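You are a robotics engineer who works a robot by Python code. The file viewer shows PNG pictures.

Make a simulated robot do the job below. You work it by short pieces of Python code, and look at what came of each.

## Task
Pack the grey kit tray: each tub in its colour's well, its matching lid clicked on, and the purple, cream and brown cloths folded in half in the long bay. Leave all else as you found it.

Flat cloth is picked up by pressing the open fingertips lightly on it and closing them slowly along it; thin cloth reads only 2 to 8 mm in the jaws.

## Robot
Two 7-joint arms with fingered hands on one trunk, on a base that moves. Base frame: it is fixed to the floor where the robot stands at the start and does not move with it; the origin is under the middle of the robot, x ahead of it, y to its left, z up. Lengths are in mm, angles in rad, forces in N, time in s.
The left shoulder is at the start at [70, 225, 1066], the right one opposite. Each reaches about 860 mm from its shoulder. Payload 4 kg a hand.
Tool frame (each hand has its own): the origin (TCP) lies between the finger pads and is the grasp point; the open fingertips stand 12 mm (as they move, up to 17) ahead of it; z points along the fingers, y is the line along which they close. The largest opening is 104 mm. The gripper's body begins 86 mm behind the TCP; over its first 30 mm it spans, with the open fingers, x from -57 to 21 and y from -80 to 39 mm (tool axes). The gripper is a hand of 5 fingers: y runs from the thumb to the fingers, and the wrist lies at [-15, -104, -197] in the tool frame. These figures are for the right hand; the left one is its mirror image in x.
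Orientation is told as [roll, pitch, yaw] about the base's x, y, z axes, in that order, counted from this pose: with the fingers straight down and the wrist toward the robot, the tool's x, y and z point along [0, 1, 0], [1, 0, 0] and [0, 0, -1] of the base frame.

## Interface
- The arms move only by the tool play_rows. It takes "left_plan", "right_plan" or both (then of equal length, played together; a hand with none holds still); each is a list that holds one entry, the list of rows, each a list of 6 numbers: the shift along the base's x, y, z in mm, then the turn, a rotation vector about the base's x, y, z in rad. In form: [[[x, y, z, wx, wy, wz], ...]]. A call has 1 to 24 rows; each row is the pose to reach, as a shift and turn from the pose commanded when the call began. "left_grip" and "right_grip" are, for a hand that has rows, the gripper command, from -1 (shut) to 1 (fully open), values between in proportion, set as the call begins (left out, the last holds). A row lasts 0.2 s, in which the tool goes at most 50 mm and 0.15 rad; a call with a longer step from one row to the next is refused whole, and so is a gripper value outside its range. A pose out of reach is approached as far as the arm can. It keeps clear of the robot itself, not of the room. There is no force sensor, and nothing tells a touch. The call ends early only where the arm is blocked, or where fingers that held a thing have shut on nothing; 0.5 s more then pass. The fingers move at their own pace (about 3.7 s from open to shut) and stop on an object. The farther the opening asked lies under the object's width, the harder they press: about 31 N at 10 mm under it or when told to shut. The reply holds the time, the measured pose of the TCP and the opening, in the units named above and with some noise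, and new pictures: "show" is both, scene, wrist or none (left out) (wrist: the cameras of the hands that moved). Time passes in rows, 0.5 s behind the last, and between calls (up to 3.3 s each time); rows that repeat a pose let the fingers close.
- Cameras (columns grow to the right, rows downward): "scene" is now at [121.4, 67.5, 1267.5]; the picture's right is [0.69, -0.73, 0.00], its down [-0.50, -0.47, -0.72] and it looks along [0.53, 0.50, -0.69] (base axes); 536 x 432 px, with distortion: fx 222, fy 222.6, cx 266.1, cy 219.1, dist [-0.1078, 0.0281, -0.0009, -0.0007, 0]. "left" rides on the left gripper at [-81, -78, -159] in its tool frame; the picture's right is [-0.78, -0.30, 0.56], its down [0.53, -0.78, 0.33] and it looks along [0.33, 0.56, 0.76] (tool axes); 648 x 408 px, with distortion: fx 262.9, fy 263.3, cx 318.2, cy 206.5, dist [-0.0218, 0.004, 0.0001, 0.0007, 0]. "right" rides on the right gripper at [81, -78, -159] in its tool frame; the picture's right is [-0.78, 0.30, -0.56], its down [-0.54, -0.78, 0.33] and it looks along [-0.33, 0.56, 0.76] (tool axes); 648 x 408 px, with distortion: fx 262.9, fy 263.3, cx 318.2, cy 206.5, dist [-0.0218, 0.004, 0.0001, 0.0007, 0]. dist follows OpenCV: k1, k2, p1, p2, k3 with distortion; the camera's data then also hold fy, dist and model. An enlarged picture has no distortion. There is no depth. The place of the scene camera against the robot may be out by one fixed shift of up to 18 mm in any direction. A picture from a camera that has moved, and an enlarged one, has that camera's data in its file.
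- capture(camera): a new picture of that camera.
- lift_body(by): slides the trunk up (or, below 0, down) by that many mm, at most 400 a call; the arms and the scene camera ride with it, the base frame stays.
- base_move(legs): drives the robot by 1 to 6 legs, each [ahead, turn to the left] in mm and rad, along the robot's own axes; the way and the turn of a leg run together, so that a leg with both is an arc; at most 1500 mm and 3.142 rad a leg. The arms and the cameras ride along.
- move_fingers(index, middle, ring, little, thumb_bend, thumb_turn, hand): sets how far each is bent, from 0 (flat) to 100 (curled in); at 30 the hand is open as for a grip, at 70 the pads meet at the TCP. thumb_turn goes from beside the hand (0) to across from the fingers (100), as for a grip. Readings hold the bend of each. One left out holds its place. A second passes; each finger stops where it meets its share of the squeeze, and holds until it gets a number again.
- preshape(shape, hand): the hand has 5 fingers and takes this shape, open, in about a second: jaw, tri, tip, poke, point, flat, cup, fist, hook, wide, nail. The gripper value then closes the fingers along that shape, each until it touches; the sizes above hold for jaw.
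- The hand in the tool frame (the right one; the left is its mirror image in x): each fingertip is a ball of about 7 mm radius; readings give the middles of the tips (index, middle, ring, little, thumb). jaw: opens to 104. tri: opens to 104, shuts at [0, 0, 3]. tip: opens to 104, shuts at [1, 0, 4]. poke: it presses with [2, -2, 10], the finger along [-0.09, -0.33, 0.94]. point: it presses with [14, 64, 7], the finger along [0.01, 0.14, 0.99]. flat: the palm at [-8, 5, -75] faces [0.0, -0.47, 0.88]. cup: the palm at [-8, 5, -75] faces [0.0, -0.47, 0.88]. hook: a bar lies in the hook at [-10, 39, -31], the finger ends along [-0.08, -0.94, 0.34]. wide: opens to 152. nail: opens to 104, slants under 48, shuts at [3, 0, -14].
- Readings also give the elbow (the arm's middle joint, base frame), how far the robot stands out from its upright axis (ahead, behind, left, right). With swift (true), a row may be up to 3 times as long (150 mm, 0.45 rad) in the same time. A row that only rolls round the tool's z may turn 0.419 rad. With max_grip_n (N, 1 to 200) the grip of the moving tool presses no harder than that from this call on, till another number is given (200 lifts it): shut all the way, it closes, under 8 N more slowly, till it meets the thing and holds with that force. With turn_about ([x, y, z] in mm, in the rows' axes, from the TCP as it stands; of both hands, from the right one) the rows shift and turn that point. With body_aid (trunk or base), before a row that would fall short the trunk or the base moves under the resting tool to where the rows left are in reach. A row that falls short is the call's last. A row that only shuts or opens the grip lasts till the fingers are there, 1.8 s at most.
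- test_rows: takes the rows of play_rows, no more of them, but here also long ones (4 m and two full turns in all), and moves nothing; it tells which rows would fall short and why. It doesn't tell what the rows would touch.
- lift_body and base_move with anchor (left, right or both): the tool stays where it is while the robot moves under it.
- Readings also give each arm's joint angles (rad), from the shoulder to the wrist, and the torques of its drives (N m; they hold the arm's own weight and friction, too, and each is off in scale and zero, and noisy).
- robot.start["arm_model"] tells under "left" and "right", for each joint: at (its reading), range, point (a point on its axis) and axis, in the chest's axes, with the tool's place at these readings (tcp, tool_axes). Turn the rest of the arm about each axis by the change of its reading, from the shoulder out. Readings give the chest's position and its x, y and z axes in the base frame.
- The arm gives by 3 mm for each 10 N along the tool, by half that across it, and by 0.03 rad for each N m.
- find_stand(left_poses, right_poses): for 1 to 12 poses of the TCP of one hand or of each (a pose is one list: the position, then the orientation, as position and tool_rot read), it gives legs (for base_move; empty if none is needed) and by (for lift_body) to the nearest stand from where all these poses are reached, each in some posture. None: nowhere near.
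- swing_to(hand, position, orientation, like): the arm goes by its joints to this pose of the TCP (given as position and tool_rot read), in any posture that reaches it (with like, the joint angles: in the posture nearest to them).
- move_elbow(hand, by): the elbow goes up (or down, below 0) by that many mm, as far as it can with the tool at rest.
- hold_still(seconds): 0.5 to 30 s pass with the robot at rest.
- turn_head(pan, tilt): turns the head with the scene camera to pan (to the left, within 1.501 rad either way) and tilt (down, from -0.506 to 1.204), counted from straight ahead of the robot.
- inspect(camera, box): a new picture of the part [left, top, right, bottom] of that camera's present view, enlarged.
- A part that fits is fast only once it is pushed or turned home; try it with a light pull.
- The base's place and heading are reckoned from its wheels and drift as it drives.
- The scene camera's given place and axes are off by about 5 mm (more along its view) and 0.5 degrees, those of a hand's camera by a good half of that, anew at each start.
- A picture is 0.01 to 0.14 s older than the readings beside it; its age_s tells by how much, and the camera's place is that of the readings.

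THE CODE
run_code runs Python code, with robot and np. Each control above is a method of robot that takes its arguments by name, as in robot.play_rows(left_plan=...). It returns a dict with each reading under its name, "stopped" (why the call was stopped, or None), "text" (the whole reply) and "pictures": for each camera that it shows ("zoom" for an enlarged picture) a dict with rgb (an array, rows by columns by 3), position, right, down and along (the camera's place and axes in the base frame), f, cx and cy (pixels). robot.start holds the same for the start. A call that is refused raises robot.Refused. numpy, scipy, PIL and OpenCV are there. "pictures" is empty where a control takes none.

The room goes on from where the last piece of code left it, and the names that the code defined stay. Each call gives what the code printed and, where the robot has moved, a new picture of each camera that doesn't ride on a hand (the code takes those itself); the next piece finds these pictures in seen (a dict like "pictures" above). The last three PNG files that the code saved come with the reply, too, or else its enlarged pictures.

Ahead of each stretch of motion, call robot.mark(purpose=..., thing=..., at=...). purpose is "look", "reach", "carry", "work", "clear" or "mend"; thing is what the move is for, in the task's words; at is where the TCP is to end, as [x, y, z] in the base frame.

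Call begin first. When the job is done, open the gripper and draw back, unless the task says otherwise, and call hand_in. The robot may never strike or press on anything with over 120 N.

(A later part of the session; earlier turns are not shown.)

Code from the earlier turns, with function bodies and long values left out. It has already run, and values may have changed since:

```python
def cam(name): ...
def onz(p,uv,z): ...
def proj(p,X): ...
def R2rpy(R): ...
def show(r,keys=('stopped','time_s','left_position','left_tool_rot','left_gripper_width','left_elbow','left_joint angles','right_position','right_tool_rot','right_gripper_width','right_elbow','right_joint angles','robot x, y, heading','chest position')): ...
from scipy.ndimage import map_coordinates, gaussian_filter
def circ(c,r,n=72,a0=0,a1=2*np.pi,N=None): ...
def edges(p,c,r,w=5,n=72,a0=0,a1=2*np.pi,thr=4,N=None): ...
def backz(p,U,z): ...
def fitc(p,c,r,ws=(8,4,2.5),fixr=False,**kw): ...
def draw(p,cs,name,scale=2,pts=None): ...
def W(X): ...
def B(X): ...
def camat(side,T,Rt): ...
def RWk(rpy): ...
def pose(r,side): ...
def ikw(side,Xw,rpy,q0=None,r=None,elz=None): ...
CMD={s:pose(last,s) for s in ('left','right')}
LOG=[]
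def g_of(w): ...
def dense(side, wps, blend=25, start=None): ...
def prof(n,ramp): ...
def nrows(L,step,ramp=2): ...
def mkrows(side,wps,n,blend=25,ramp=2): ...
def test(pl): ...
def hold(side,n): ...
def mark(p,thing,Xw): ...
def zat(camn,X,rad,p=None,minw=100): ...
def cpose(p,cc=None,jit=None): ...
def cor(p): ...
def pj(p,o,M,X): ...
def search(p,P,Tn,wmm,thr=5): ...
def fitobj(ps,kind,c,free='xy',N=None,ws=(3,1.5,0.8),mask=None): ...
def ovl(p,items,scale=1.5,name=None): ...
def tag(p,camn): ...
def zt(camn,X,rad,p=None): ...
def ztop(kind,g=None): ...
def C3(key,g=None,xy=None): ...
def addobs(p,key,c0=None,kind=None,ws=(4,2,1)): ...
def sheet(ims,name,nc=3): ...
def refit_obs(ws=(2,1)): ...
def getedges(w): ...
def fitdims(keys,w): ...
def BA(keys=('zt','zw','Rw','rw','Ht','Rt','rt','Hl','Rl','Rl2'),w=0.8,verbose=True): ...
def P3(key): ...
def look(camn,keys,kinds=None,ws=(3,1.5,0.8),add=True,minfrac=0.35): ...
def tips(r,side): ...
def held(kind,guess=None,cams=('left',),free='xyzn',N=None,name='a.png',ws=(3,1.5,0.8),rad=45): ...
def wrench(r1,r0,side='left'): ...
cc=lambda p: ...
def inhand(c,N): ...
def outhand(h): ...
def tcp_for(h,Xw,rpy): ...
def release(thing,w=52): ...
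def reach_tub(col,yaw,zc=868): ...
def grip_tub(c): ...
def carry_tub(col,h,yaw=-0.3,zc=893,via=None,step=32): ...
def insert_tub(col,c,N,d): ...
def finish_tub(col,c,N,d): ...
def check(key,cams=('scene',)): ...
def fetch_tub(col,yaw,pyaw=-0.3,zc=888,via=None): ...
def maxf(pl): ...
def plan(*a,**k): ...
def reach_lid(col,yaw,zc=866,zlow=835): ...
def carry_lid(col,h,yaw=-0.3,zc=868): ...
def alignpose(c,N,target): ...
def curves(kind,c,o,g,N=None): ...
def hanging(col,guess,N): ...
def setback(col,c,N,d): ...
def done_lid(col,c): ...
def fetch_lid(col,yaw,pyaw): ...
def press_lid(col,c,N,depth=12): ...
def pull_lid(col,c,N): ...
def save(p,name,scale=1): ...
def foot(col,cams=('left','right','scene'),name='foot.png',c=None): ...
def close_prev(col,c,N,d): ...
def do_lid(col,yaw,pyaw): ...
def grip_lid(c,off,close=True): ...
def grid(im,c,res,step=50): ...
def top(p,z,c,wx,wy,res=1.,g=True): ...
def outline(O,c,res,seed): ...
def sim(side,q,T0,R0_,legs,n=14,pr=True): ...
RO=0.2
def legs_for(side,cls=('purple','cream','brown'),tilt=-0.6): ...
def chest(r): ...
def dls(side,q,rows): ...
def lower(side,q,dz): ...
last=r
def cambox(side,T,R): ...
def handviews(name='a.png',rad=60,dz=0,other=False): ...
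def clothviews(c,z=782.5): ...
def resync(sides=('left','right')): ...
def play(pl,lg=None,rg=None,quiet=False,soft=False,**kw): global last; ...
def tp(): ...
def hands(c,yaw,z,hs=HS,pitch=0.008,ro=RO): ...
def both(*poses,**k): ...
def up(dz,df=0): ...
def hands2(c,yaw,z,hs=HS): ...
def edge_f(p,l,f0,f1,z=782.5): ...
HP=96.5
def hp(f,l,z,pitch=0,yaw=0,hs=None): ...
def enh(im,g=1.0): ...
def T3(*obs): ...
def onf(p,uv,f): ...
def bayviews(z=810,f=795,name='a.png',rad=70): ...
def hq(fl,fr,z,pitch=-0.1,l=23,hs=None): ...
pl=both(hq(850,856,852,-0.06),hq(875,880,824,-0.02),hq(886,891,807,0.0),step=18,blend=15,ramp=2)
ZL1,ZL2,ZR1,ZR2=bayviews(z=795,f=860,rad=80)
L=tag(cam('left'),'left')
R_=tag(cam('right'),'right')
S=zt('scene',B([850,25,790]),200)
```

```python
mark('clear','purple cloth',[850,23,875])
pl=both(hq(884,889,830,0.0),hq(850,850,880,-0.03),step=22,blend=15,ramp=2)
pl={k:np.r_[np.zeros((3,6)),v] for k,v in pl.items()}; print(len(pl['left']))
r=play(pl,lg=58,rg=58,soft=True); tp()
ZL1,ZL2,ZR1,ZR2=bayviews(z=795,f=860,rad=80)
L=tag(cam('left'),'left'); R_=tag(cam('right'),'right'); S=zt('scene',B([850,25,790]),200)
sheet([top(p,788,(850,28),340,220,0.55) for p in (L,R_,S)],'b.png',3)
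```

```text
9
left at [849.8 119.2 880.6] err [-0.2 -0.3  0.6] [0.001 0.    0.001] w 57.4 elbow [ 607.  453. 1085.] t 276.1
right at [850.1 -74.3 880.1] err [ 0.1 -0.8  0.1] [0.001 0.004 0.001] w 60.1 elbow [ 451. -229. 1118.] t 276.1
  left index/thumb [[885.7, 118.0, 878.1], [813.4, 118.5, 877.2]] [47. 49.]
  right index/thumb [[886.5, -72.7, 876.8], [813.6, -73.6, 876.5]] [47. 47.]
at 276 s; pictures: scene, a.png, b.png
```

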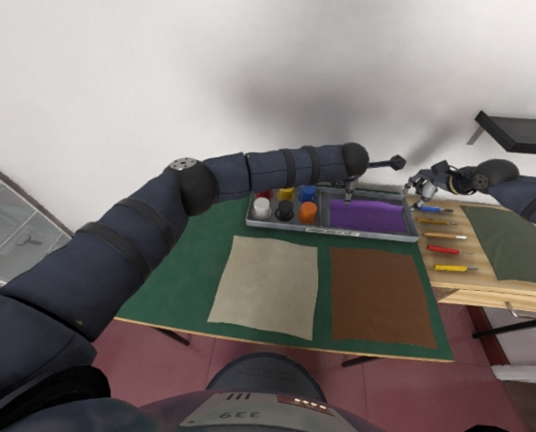

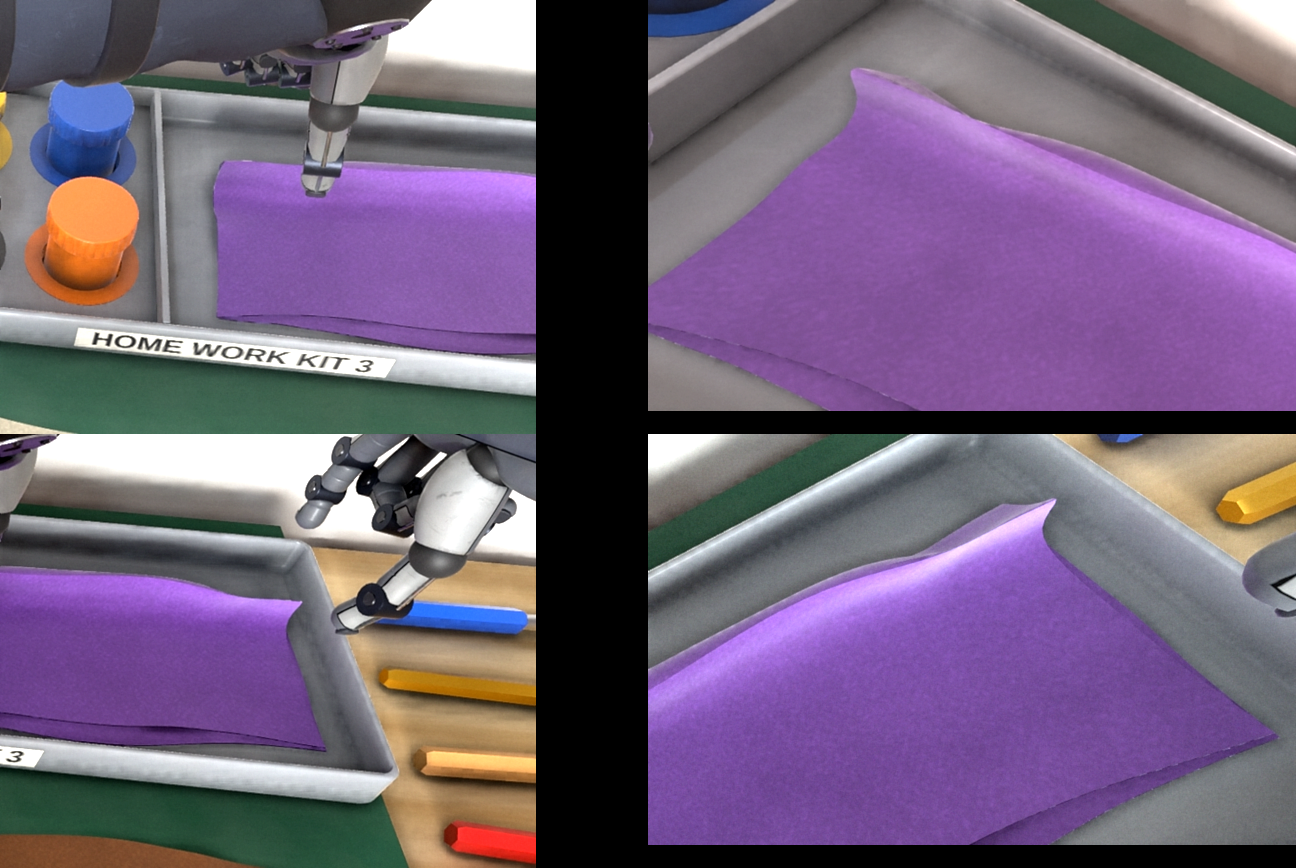

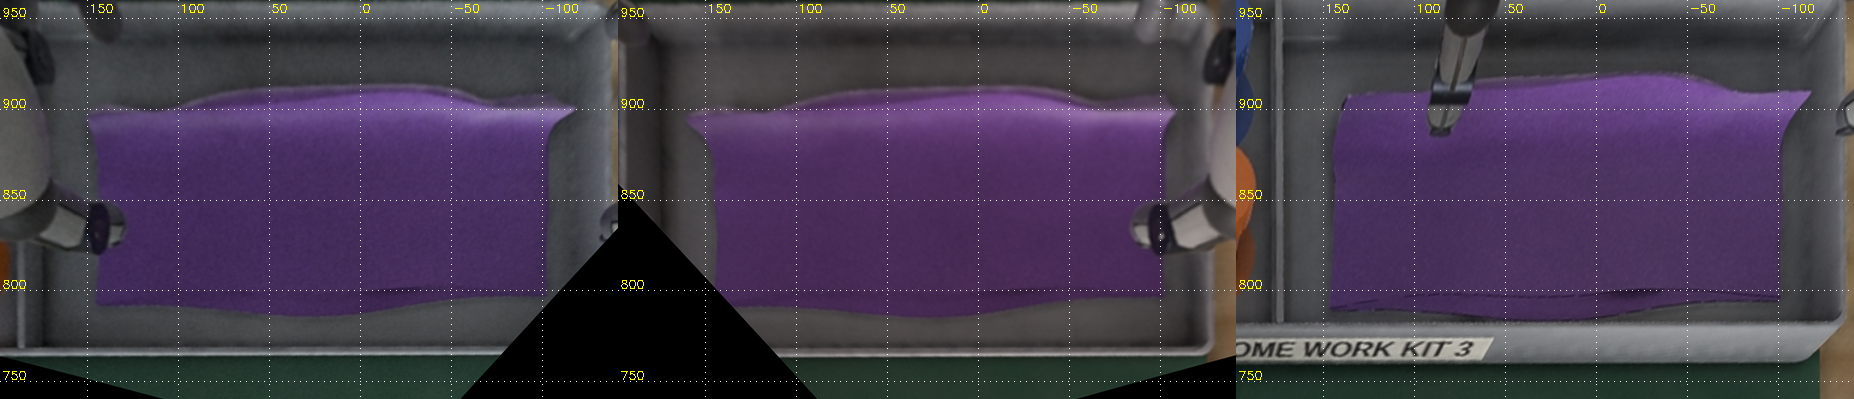

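```python
print('apex R',T3((ZR1,(302,602-434)),(ZR2,(1056-648,499-434))))
print('apex L',T3((ZL1,(222,162)),(ZL2,(852-648,71))))
P=[zt(c_,B([893,l_,795]),32) for c_,l_ in (('right',140),('left',-100),('scene',140),('scene',-100),('left',20),('right',20))]
sheet([enh(p['rgb']) for p in P],'a.png',2)
```

```text
apex R (array([ 889.8, -104.3,  807.3]), [0.4, 0.4])
apex L (array([883.1, 144. , 810.2]), [0.3, 0.3])
at 276 s; pictures: a.png
```

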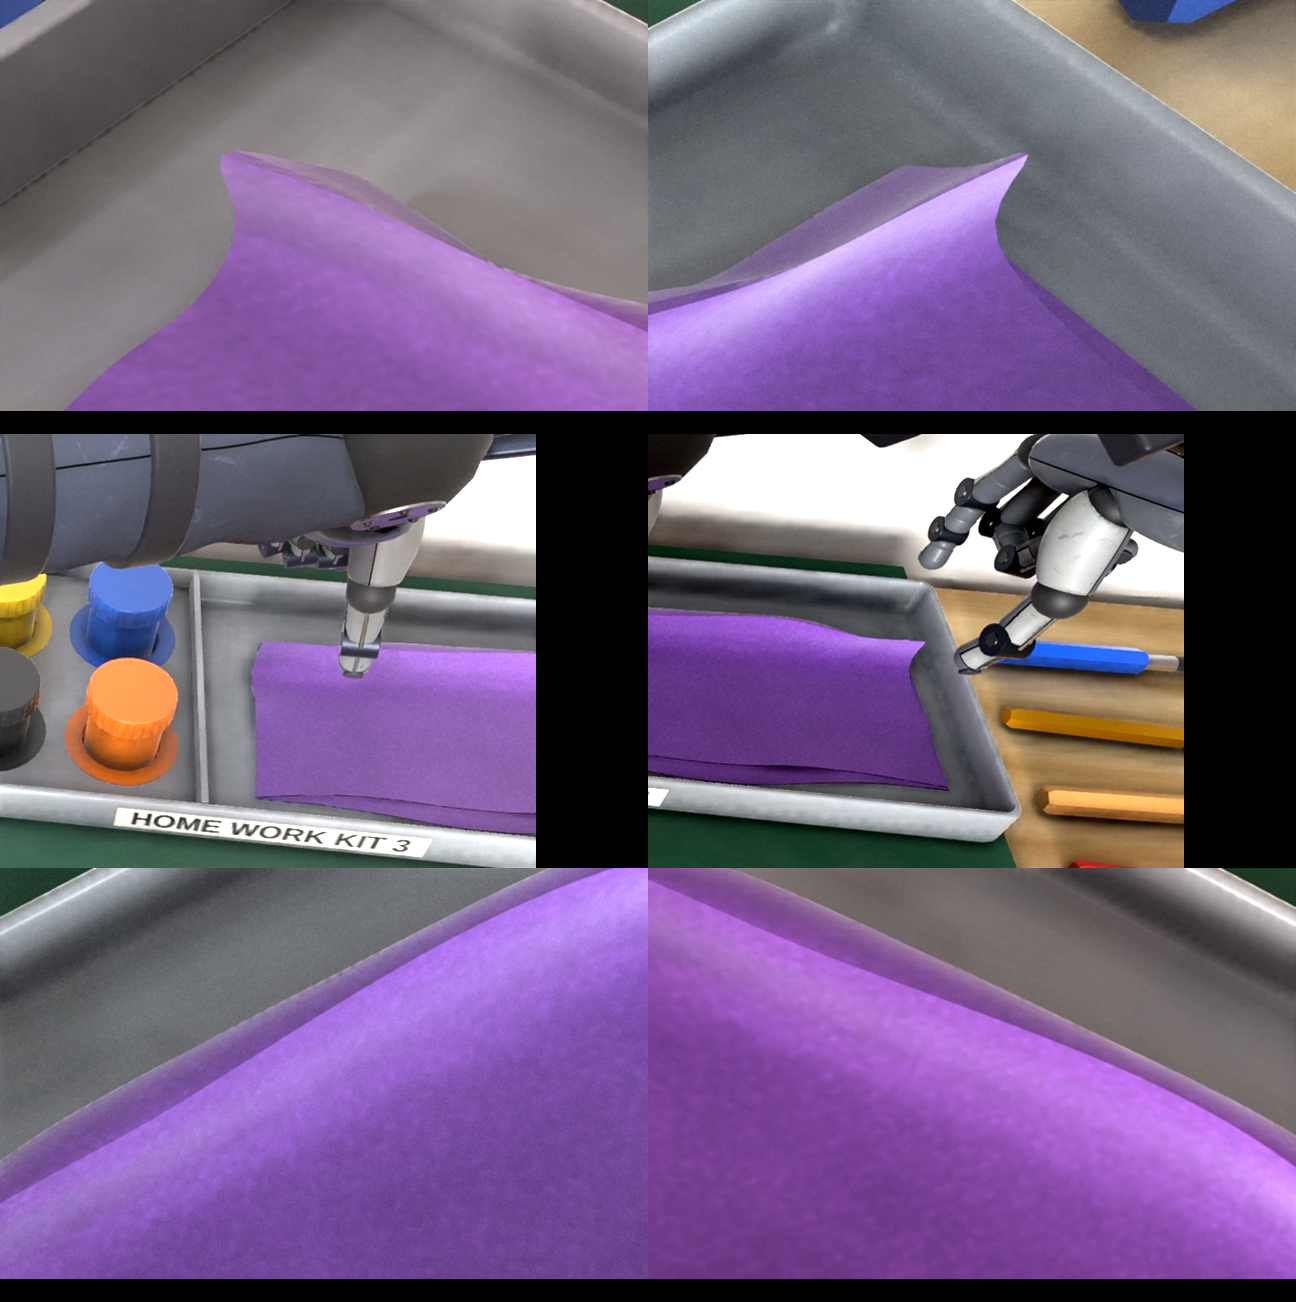

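```python
mark('work','purple cloth',[864,22,803])
def byindex(fl,fr,z,pitch=0.1,l=22,hs=100):
    H=hq(0,0,0,pitch,l,hs); out={}
    for s_,f_ in (('left',fl),('right',fr)):
        R=RWk(H[s_][1]); off=W(R@np.array(last[s_+'_fingertips'][0]))
        out[s_]=(np.array([f_,H[s_][0][1],z])-off,H[s_][1])
    return out
wps=[byindex(874,880,826),byindex(886,891,806),byindex(899,902,795.5)]
print(wps[-1])
pl=both(*wps,step=16,blend=8,ramp=2); print(len(pl['left']))
r0=last
r=play(pl,soft=True); tp()
P=[zt(c_,B([893,l_,795]),50) for c_,l_ in (('right',110),('left',-70),('left',60),('right',-20))]
sheet([enh(p['rgb']) for p in P],'a.png',2)
```

```text
{'left': (array([863.731, 123.225, 802.583]), [-0.2, 0.1, 0]), 'right': (array([866.308, -79.58 , 803.374]), [0.2, 0.1, 0])}
8
left at [863.3 123.1 802.4] err [-0.4 -0.1 -0.2] [0.003 0.    0.   ] w 56.8 elbow [ 591.  419. 1051.] t 278.0
right at [866.4 -79.5 803.2] err [ 0.1  0.  -0.2] [ 0.002 -0.004  0.002] w 60.1 elbow [ 489. -199. 1089.] t 278.0
  left index/thumb [[898.6, 121.9, 795.3], [826.8, 122.4, 803.7]] [48. 49.]
  right index/thumb [[902.2, -77.9, 795.5], [829.8, -78.9, 804.1]] [47. 47.]
at 278 s; pictures: scene, a.png
```

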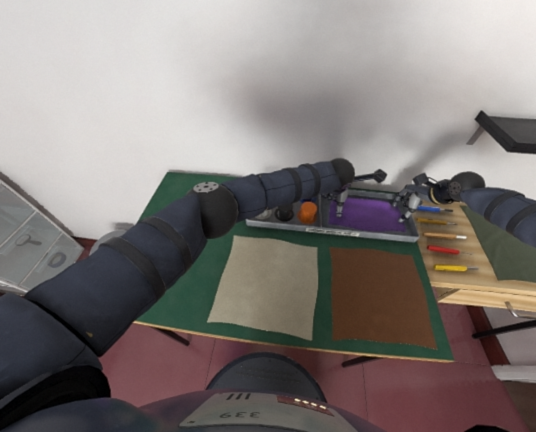

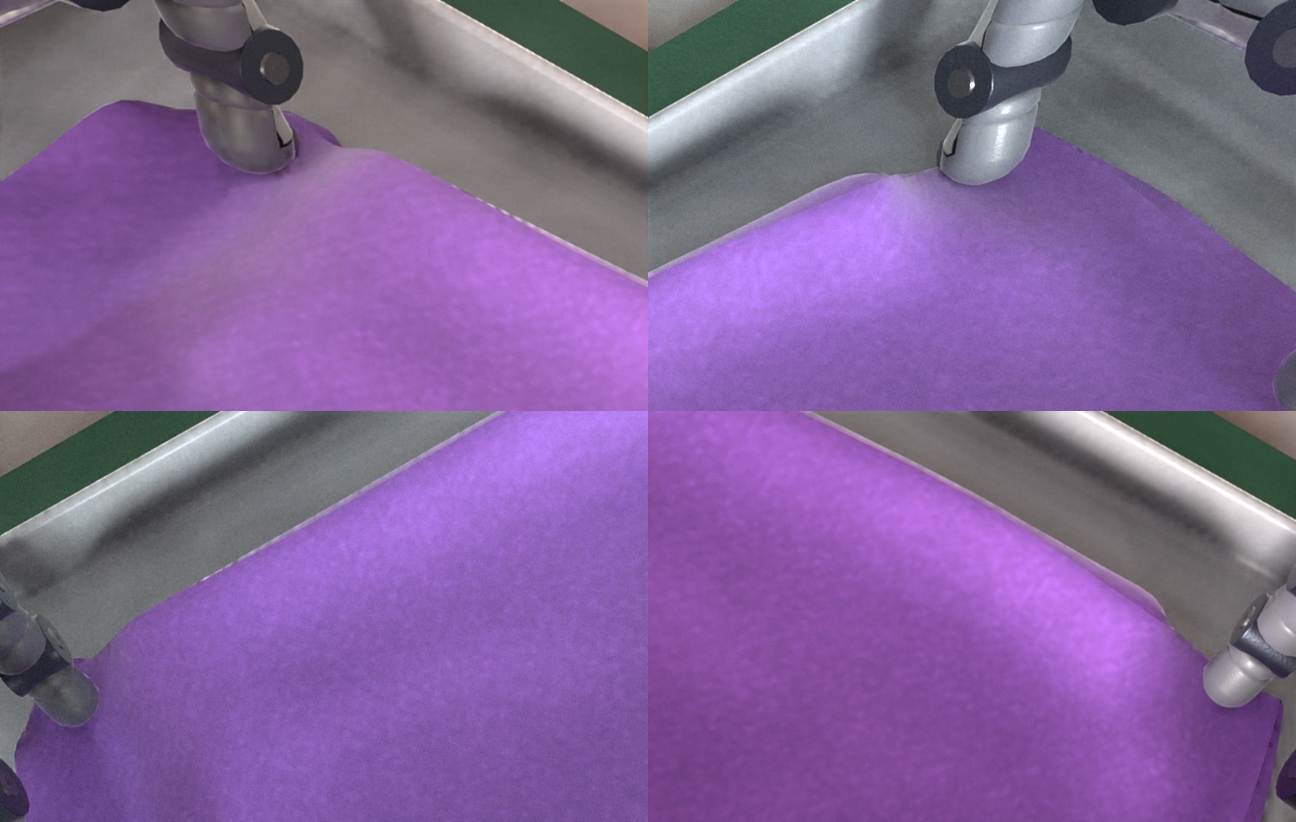

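```python
mark('clear','purple cloth',[850,22,860])
pl=both(up(25,0),hq(845,845,865,0.05,22,97),step=22,blend=10,ramp=2); print(len(pl['left']))
r=play(pl,soft=True)
ZL1,ZL2,ZR1,ZR2=bayviews(z=795,f=860,rad=80)
L=tag(cam('left'),'left'); R_=tag(cam('right'),'right'); S=zt('scene',B([850,25,790]),200)
sheet([top(p,788,(850,28),340,220,0.55) for p in (L,R_,S)],'b.png',3)
```

```text
6
left at [844.5 118.8 865. ] err [-0.5 -0.2  0. ] [-0.001  0.001  0.003] w 57.4 elbow [ 605.  447. 1078.] t 279.8
right at [844.8 -75.  865.4] err [-0.2  0.   0.4] [0.004 0.004 0.   ] w 60.1 elbow [ 460. -224. 1113.] t 279.8
at 280 s; pictures: scene, a.png, b.png
```

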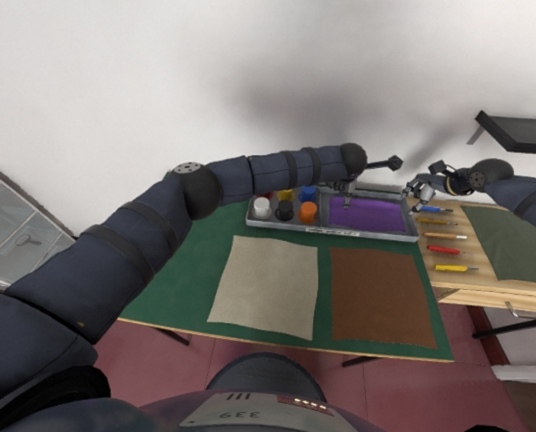

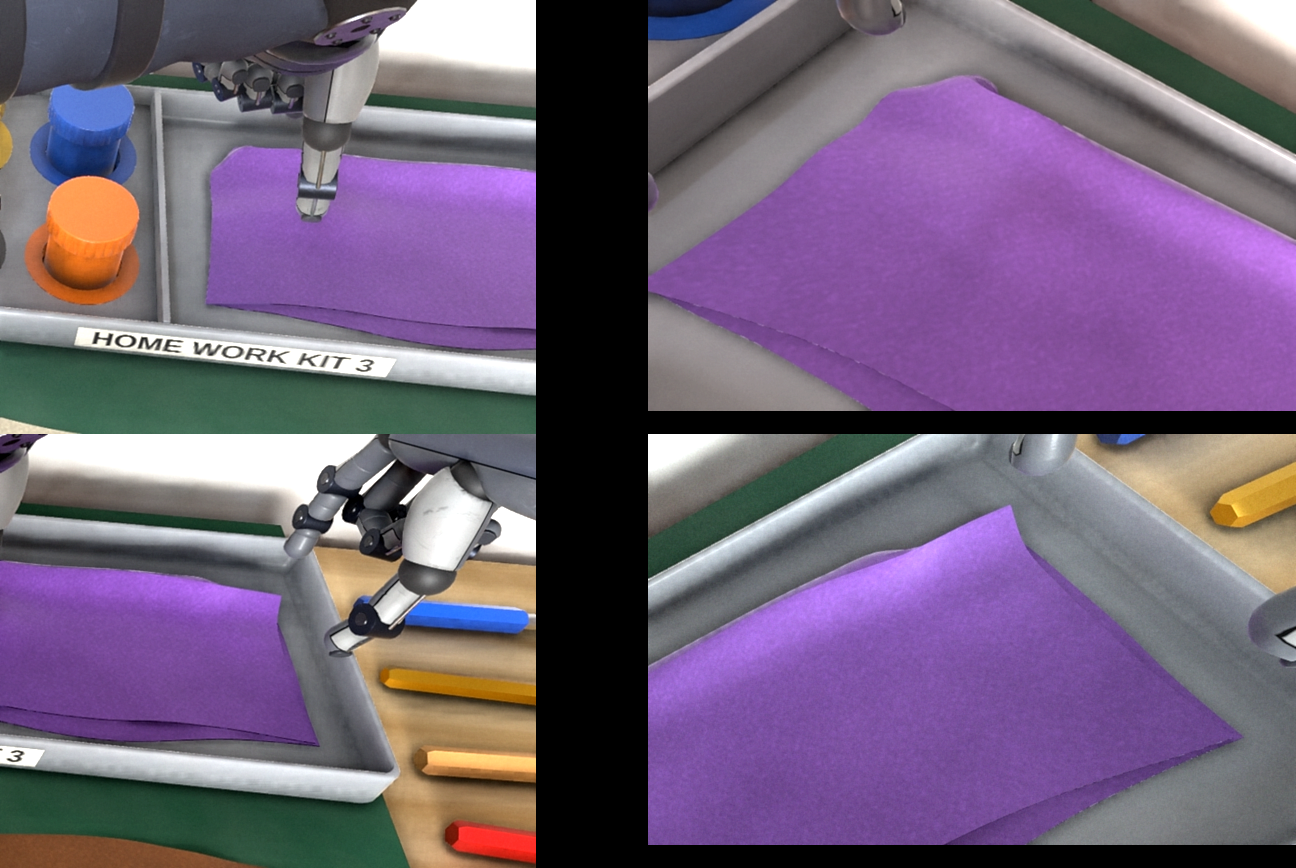

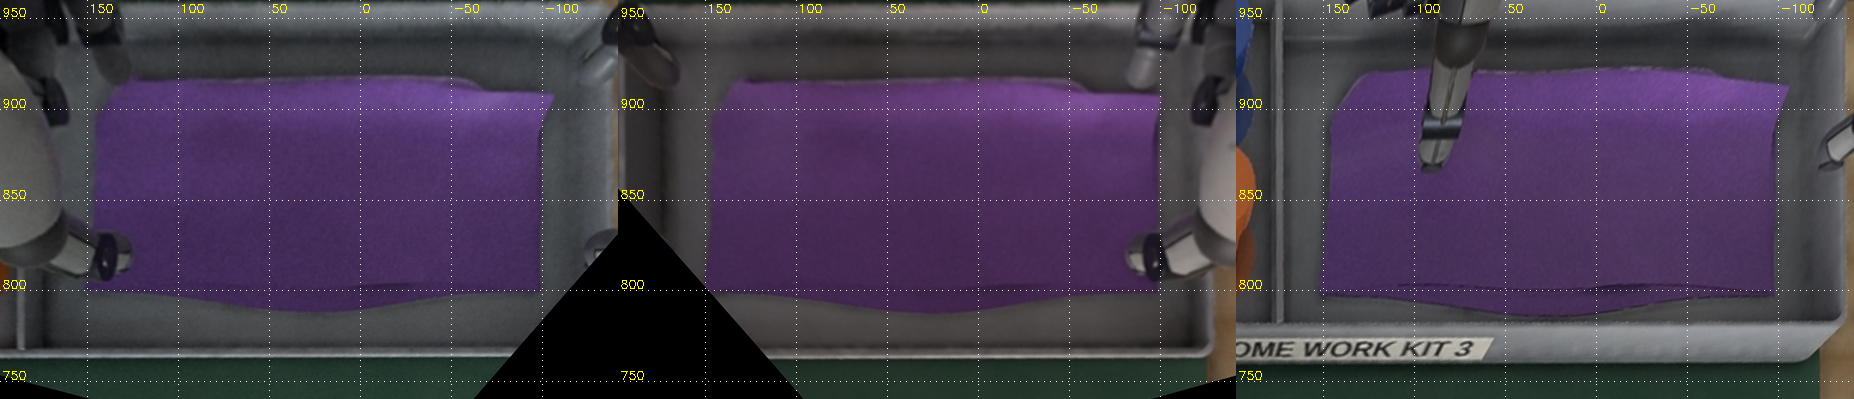

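```python
S=zt('scene',B([594,316,782]),210)
save(top(S,782.5,(594,316),340,340,0.45),'a.png')
for l_ in (425,411,380,316,250,221,205):
    n_=edge_f(S,l_,450,500); f_=edge_f(S,l_,690,745); print(l_,n_,f_,(n_[0]+f_[0])/2,f_[0]-n_[0])
def edge_l(p,f,l0,l1,z=782.5):
    ls=np.arange(l0,l1,0.5); X=B(np.c_[np.full(len(ls),f),ls,np.full(len(ls),z)]); U=proj(cor(p),X); im=gaussian_filter(p['rgb'].astype(float),(0.7,0.7,0))
    v=np.stack([map_coordinates(im[...,k],[U[:,1],U[:,0]],order=1) for k in range(3)],1); ch=v/(v.sum(1,keepdims=True)+1)
    g=np.linalg.norm(ch[4:]-ch[:-4],axis=1); i=g.argmax(); return round(float(ls[i+2]),1),round(float(g[i]),2)
for f_ in (490,540,594,650,700):
    a_=edge_l(S,f_,170,215); b_=edge_l(S,f_,415,470); print(f_,a_,b_,(a_[0]+b_[0])/2)
```

```text
425 (471.5, 0.09) (722.5, 0.05) 597.0 251.0
411 (473.0, 0.09) (722.5, 0.06) 597.75 249.5
380 (474.0, 0.1) (722.5, 0.07) 598.25 248.5
316 (469.5, 0.1) (725.5, 0.07) 597.5 256.0
250 (466.5, 0.1) (716.0, 0.06) 591.25 249.5
221 (462.0, 0.09) (713.0, 0.07) 587.5 251.0
205 (459.5, 0.08) (712.5, 0.07) 586.0 253.0
490 (198.5, 0.09) (447.0, 0.08) 322.75
540 (193.0, 0.09) (444.0, 0.07) 318.5
594 (185.5, 0.08) (441.5, 0.07) 313.5
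650 (186.0, 0.08) (435.0, 0.08) 310.5
700 (186.5, 0.07) (435.5, 0.08) 311.0
at 280 s; pictures: a.png
```

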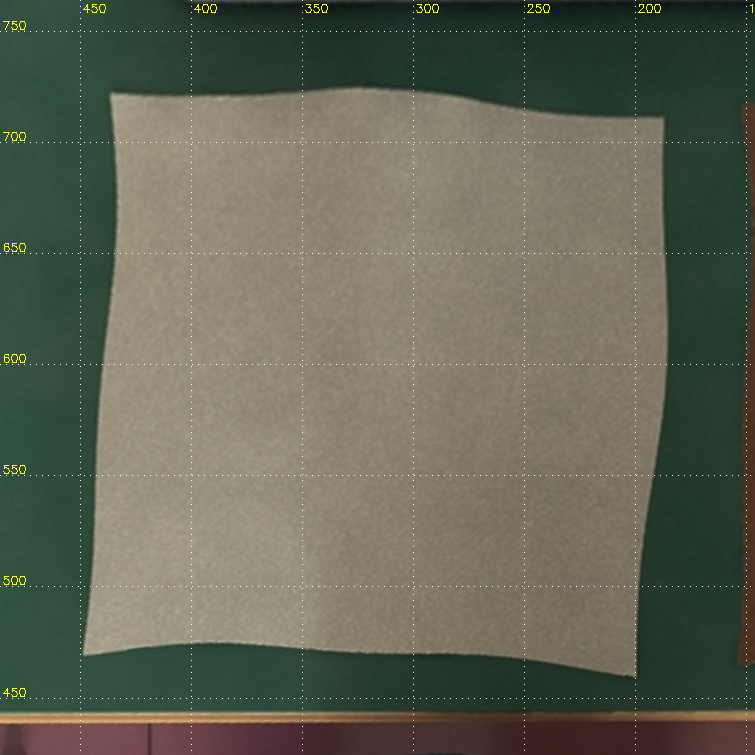

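```python
CC=(595,316); CY=-0.043
def hc(c,yaw,z,pitch=0.025,hs=95): return hands(c,yaw,z,hs,pitch)
wps=[hc((735,60),0,878,0.0),hc((625,285),CY,850,0.0),hc(CC,CY,822),hc(CC,CY,803)]
for s_ in ('left','right'):
    q=last[s_+'_joint angles']
    sim(s_,q,*CMD[s_],[(str(i),[w[s_]]) for i,w in enumerate(wps)])
pl=both(*wps,step=42,blend=30,ramp=3); print(len(pl['left']))
test(pl)
```

```text
l 0              [ 1.32  0.08 -1.56  1.66  0.67 -1.41  1.68] elbow [ 609.  519. 1071.] minz 1071.0 err 0.1 tight []
l 1              [ 1.24  0.85 -1.68  2.39  0.5  -1.31  1.7 ] elbow [ 504.  746. 1074.] minz 1064.0 err 0.1 tight []
l 2              [ 1.16  0.98 -1.74  2.45  0.39 -1.24  1.7 ] elbow [ 468.  773. 1069.] minz 1069.0 err 0.2 tight [(4, 0.07)]
l 3              [ 1.12  0.97 -1.77  2.41  0.33 -1.21  1.71] elbow [ 467.  771. 1060.] minz 1060.0 err 0.1 tight [(4, 0.07)]
r 0              [ 1.3   1.37 -1.54  2.01 -2.07  0.78 -2.24] elbow [ 378. -260. 1129.] minz 1113.0 err 0.1 tight []
r 1              [ 1.13  0.83 -1.59  2.43 -2.69  1.46 -1.38] elbow [ 509. -170. 1050.] minz 1050.0 err 0.1 tight [(4, 0.08)]
r 2              [ 1.05  0.7  -1.65  2.42 -2.79  1.56 -1.3 ] elbow [ 523. -137. 1018.] minz 1018.0 err 0.2 tight [(4, 0.08), (5, 0.07)]
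r 3              [ 1.05  0.7  -1.72  2.38 -2.84  1.51 -1.26] elbow [ 523. -137. 1017.] minz 1012.0 err 0.1 tight [(4, 0.1), (5, 0.02)]
14
every row is in reach
left fingertips at the last pose, as now bent (base frame): [[441.0, 614.0, 799.0], [398.0, 618.0, 848.0], [389.0, 634.0, 852.0], [384.0, 645.0, 857.0], [371.0, 590.0, 801.0]]
right fingertips at the last pose, as now bent (base frame): [[502.0, 435.0, 798.0], [471.0, 405.0, 849.0], [475.0, 387.0, 852.0], [477.0, 374.0, 857.0], [433.0, 411.0, 801.0]]
at 280 s; pictures: scene
```

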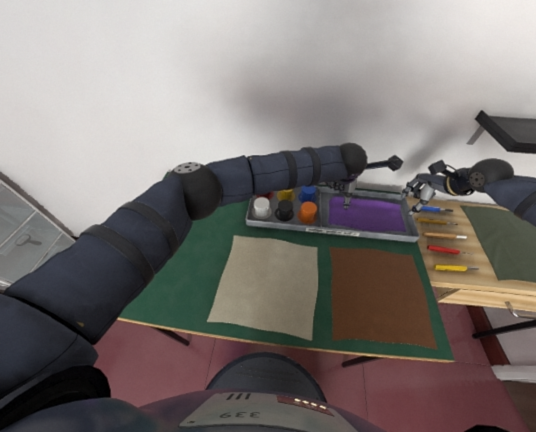

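```python
mark('reach','cream cloth',[595,316,791])
wps=[hc((735,60),0,875,0.0),hc((640,270),CY,832,0.01),hc(CC,CY,815),hc(CC,CY,801)]
pl=both(*wps,step=40,blend=25,ramp=3); print(len(pl['left']))
r=play(pl,soft=True); tp()
print(np.round(last['left_joint angles'],2),np.round(last['right_joint angles'],2))
rfree=last
L,R_,S=clothviews((595,316))
```

```text
14
left at [599.1 410.8 801. ] err [ 0.  -0.1  0. ] [ 0.003 -0.004  0.003] w 57.4 elbow [ 470.  770. 1062.] t 283.1
right at [591.  220.6 801.1] err [ 0.1 -0.5  0.1] [ 0.002 -0.004 -0.001] w 60.1 elbow [ 519. -137. 1012.] t 283.1
  left index/thumb [[636.5, 408.7, 796.7], [562.6, 411.6, 799.5]] [47. 48.]
  right index/thumb [[627.2, 220.6, 796.1], [554.4, 222.9, 799.3]] [47. 47.]
[ 1.14  0.96 -1.8   2.41  0.31 -1.21  1.73] [ 1.02  0.7  -1.7   2.38 -2.86  1.51 -1.28]
at 283 s; pictures: scene, a.png, b.png
```

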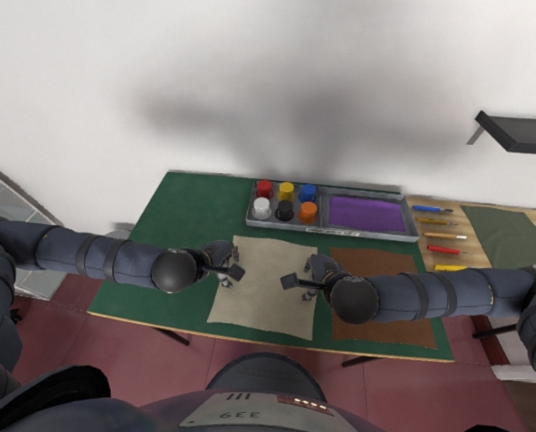

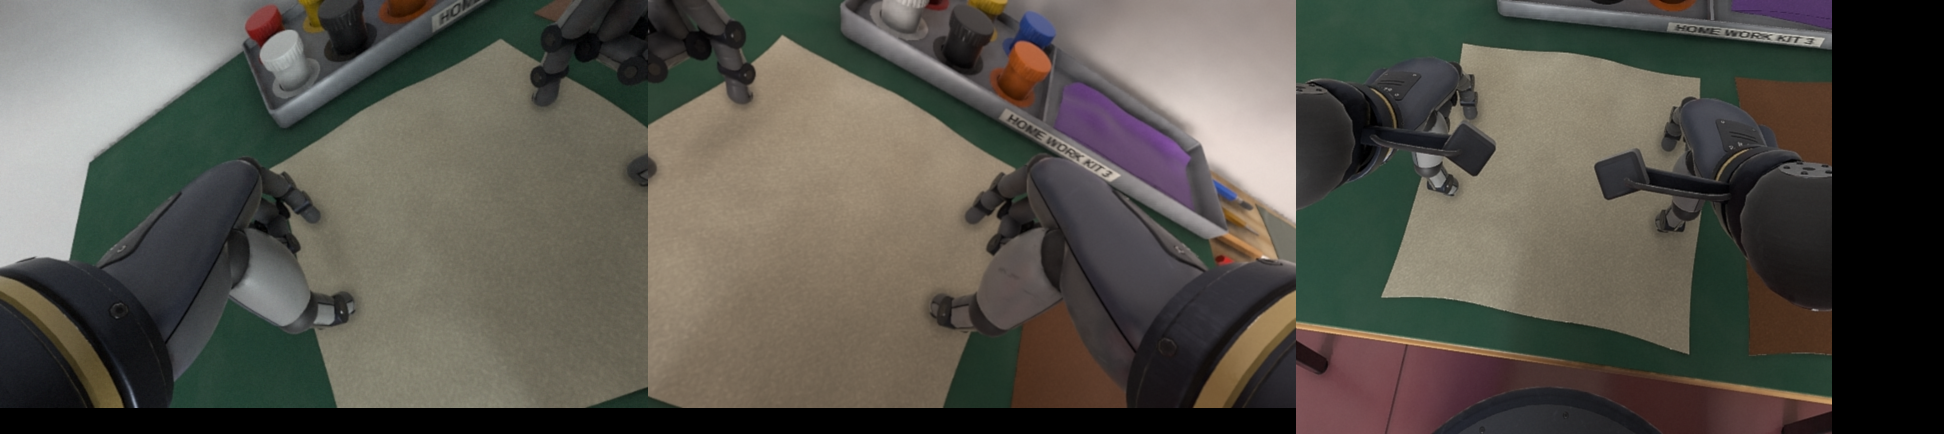

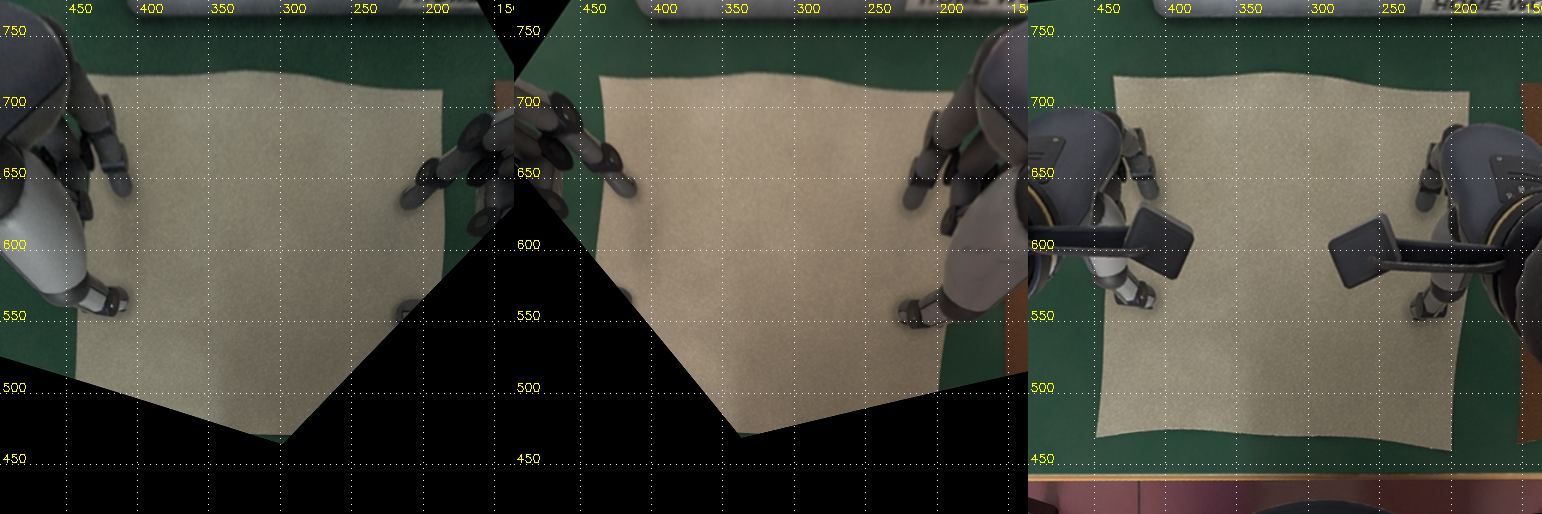

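```python
pl=both(hc(CC,CY,790.3,0.02),n=3)
r=play(pl,soft=True); tp()
print([wrench(last,rfree,s_)[0] for s_ in ('left','right')])
```

```text
left at [599.  411.3 793. ] err [-0.1  0.4  2.7] [ 0.003 -0.006  0.003] w 58.4 elbow [ 469.  770. 1057.] t 284.0
right at [591.8 220.7 792.5] err [ 0.9 -0.4  2.2] [ 0.002 -0.008 -0.001] w 59.1 elbow [ 539. -130. 1039.] t 284.0
  left index/thumb [[634.8, 409.3, 788.6], [562.4, 412.1, 791.2]] [47. 47.]
  right index/thumb [[628.1, 220.7, 787.8], [555.2, 223.0, 790.3]] [47. 47.]
[array([2.5, 0.3, 7.6]), array([ 0.1, -5.4,  2.6])]
at 284 s; pictures: scene
```

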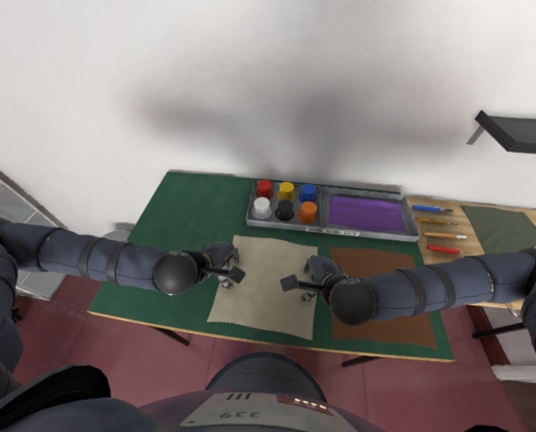

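```python
P=[]
for cn,s_ in (('left','left'),('right','right'),('scene','left'),('scene','right')):
    P.append(zt(cn,tips(last,s_)[4]+[0,0,-4],22))
sheet([enh(p['rgb']) for p in P],'a.png',2)
print([wrench(last,rfree,s_) for s_ in ('left','right')])
for i,r_ in enumerate(LOG[-32:]):
    try:
        out=[]
        for s_ in ('left','right'):
            t_=W(tips(r_,s_))[[0,4]]; out.append((t_[:,2].round(1).tolist(),r_[s_+'_gripper_width']))
        if min(out[0][0])<792: print(r_['time_s'],out)
    except Exception as e: pass
```

```text
[(array([2.5, 0.3, 7.6]), array([ 0.37,  0.87, -0.31])), (array([ 0.1, -5.4,  2.6]), array([ 1.33, -0.02,  0.54]))]
206.8 [([790.0, 790.3], 28.7), ([788.0, 790.2], 20.5)]
208.3 [([789.3, 789.6], 31.4), ([807.4, 808.9], 60.4)]
209.8 [([789.4, 789.8], 31.0), ([788.3, 789.6], 51.2)]
210.7 [([789.4, 789.8], 30.7), ([789.5, 791.1], 23.8)]
211.8 [([791.9, 793.3], 44.2), ([788.3, 788.7], 12.9)]
212.9 [([788.0, 790.0], 44.2), ([788.6, 789.6], 12.5)]
215.4 [([790.5, 789.5], 16.2), ([789.0, 788.8], 7.3)]
216.7 [([788.7, 789.9], 71.3), ([787.4, 788.2], 71.0)]
223.1 [([789.5, 789.8], 0.0), ([788.1, 789.1], 0.0)]
225.3 [([792.5, 789.1], 0.0), ([789.4, 790.8], 0.0)]
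230.3 [([788.9, 790.8], 30.7), ([788.2, 789.2], 30.4)]
232.4 [([791.8, 790.9], 0.0), ([789.4, 789.4], 1.7)]
237.4 [([788.4, 789.8], 60.1), ([786.9, 789.1], 59.7)]
238.3 [([789.5, 790.7], 42.2), ([788.0, 789.9], 39.9)]
239.6 [([788.6, 789.9], 37.6), ([788.7, 789.6], 27.4)]
240.4 [([788.9, 792.0], 37.6), ([788.8, 791.1], 34.0)]
284.0 [([788.6, 791.2], 58.4), ([787.8, 790.3], 59.1)]
at 284 s; pictures: a.png
```

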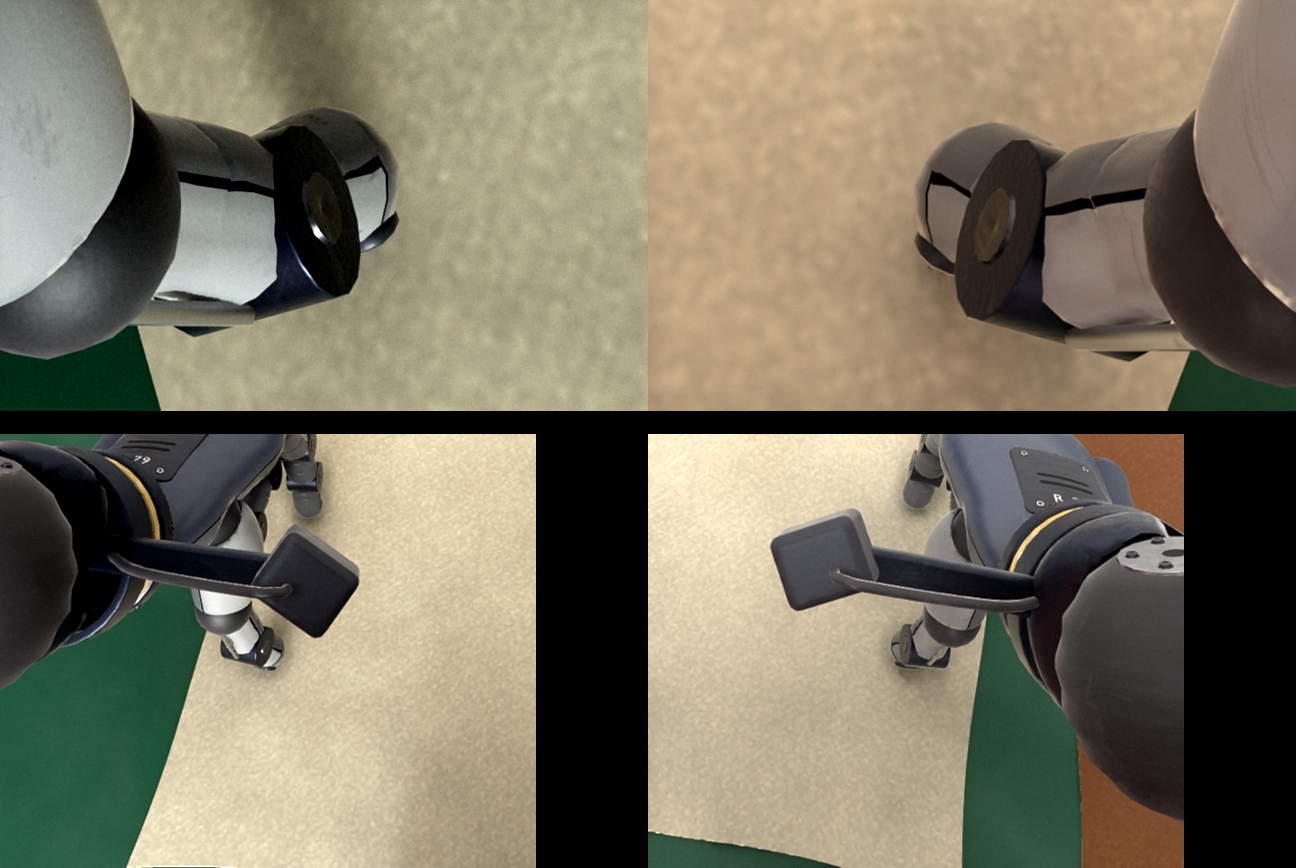

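```python
pl=both(hc(CC,CY,790.2,0.008),n=1)
r=play(pl,soft=True); tp()
r=play(hold(['left','right'],13),lg=0,rg=0,max_grip_n=20,soft=True); tp()
L,R_,S=clothviews((595,316))
handviews('c.png',rad=70,other=True)
```

```text
left at [599.3 411.1 792.6] err [0.3 0.2 2.4] [ 0.003 -0.01   0.003] w 58.4 elbow [ 467.  769. 1056.] t 284.7
right at [591.2 220.8 791.8] err [ 0.3 -0.3  1.6] [ 0.003 -0.003 -0.002] w 58.1 elbow [ 551. -123. 1057.] t 284.7
  left index/thumb [[635.2, 409.2, 788.8], [562.8, 411.9, 790.2]] [47. 47.]
  right index/thumb [[627.5, 220.8, 787.4], [554.6, 223.2, 789.4]] [47. 47.]
left at [599.4 409.9 792.8] err [ 0.3 -1.   2.6] [ 0.001 -0.004  0.001] w 10.9 elbow [ 468.  769. 1056.] t 290.8
right at [590.5 221.1 791.5] err [-0.4 -0.   1.3] [ 0.004 -0.001 -0.001] w 11.9 elbow [ 551. -124. 1056.] t 290.8
  left index/thumb [[607.2, 407.2, 791.5], [592.2, 409.6, 792.3]] [71. 67.]
  right index/thumb [[607.0, 220.9, 789.1], [592.4, 221.0, 791.0]] [64. 71.]
at 291 s; pictures: scene, a.png, b.png, c.png
```

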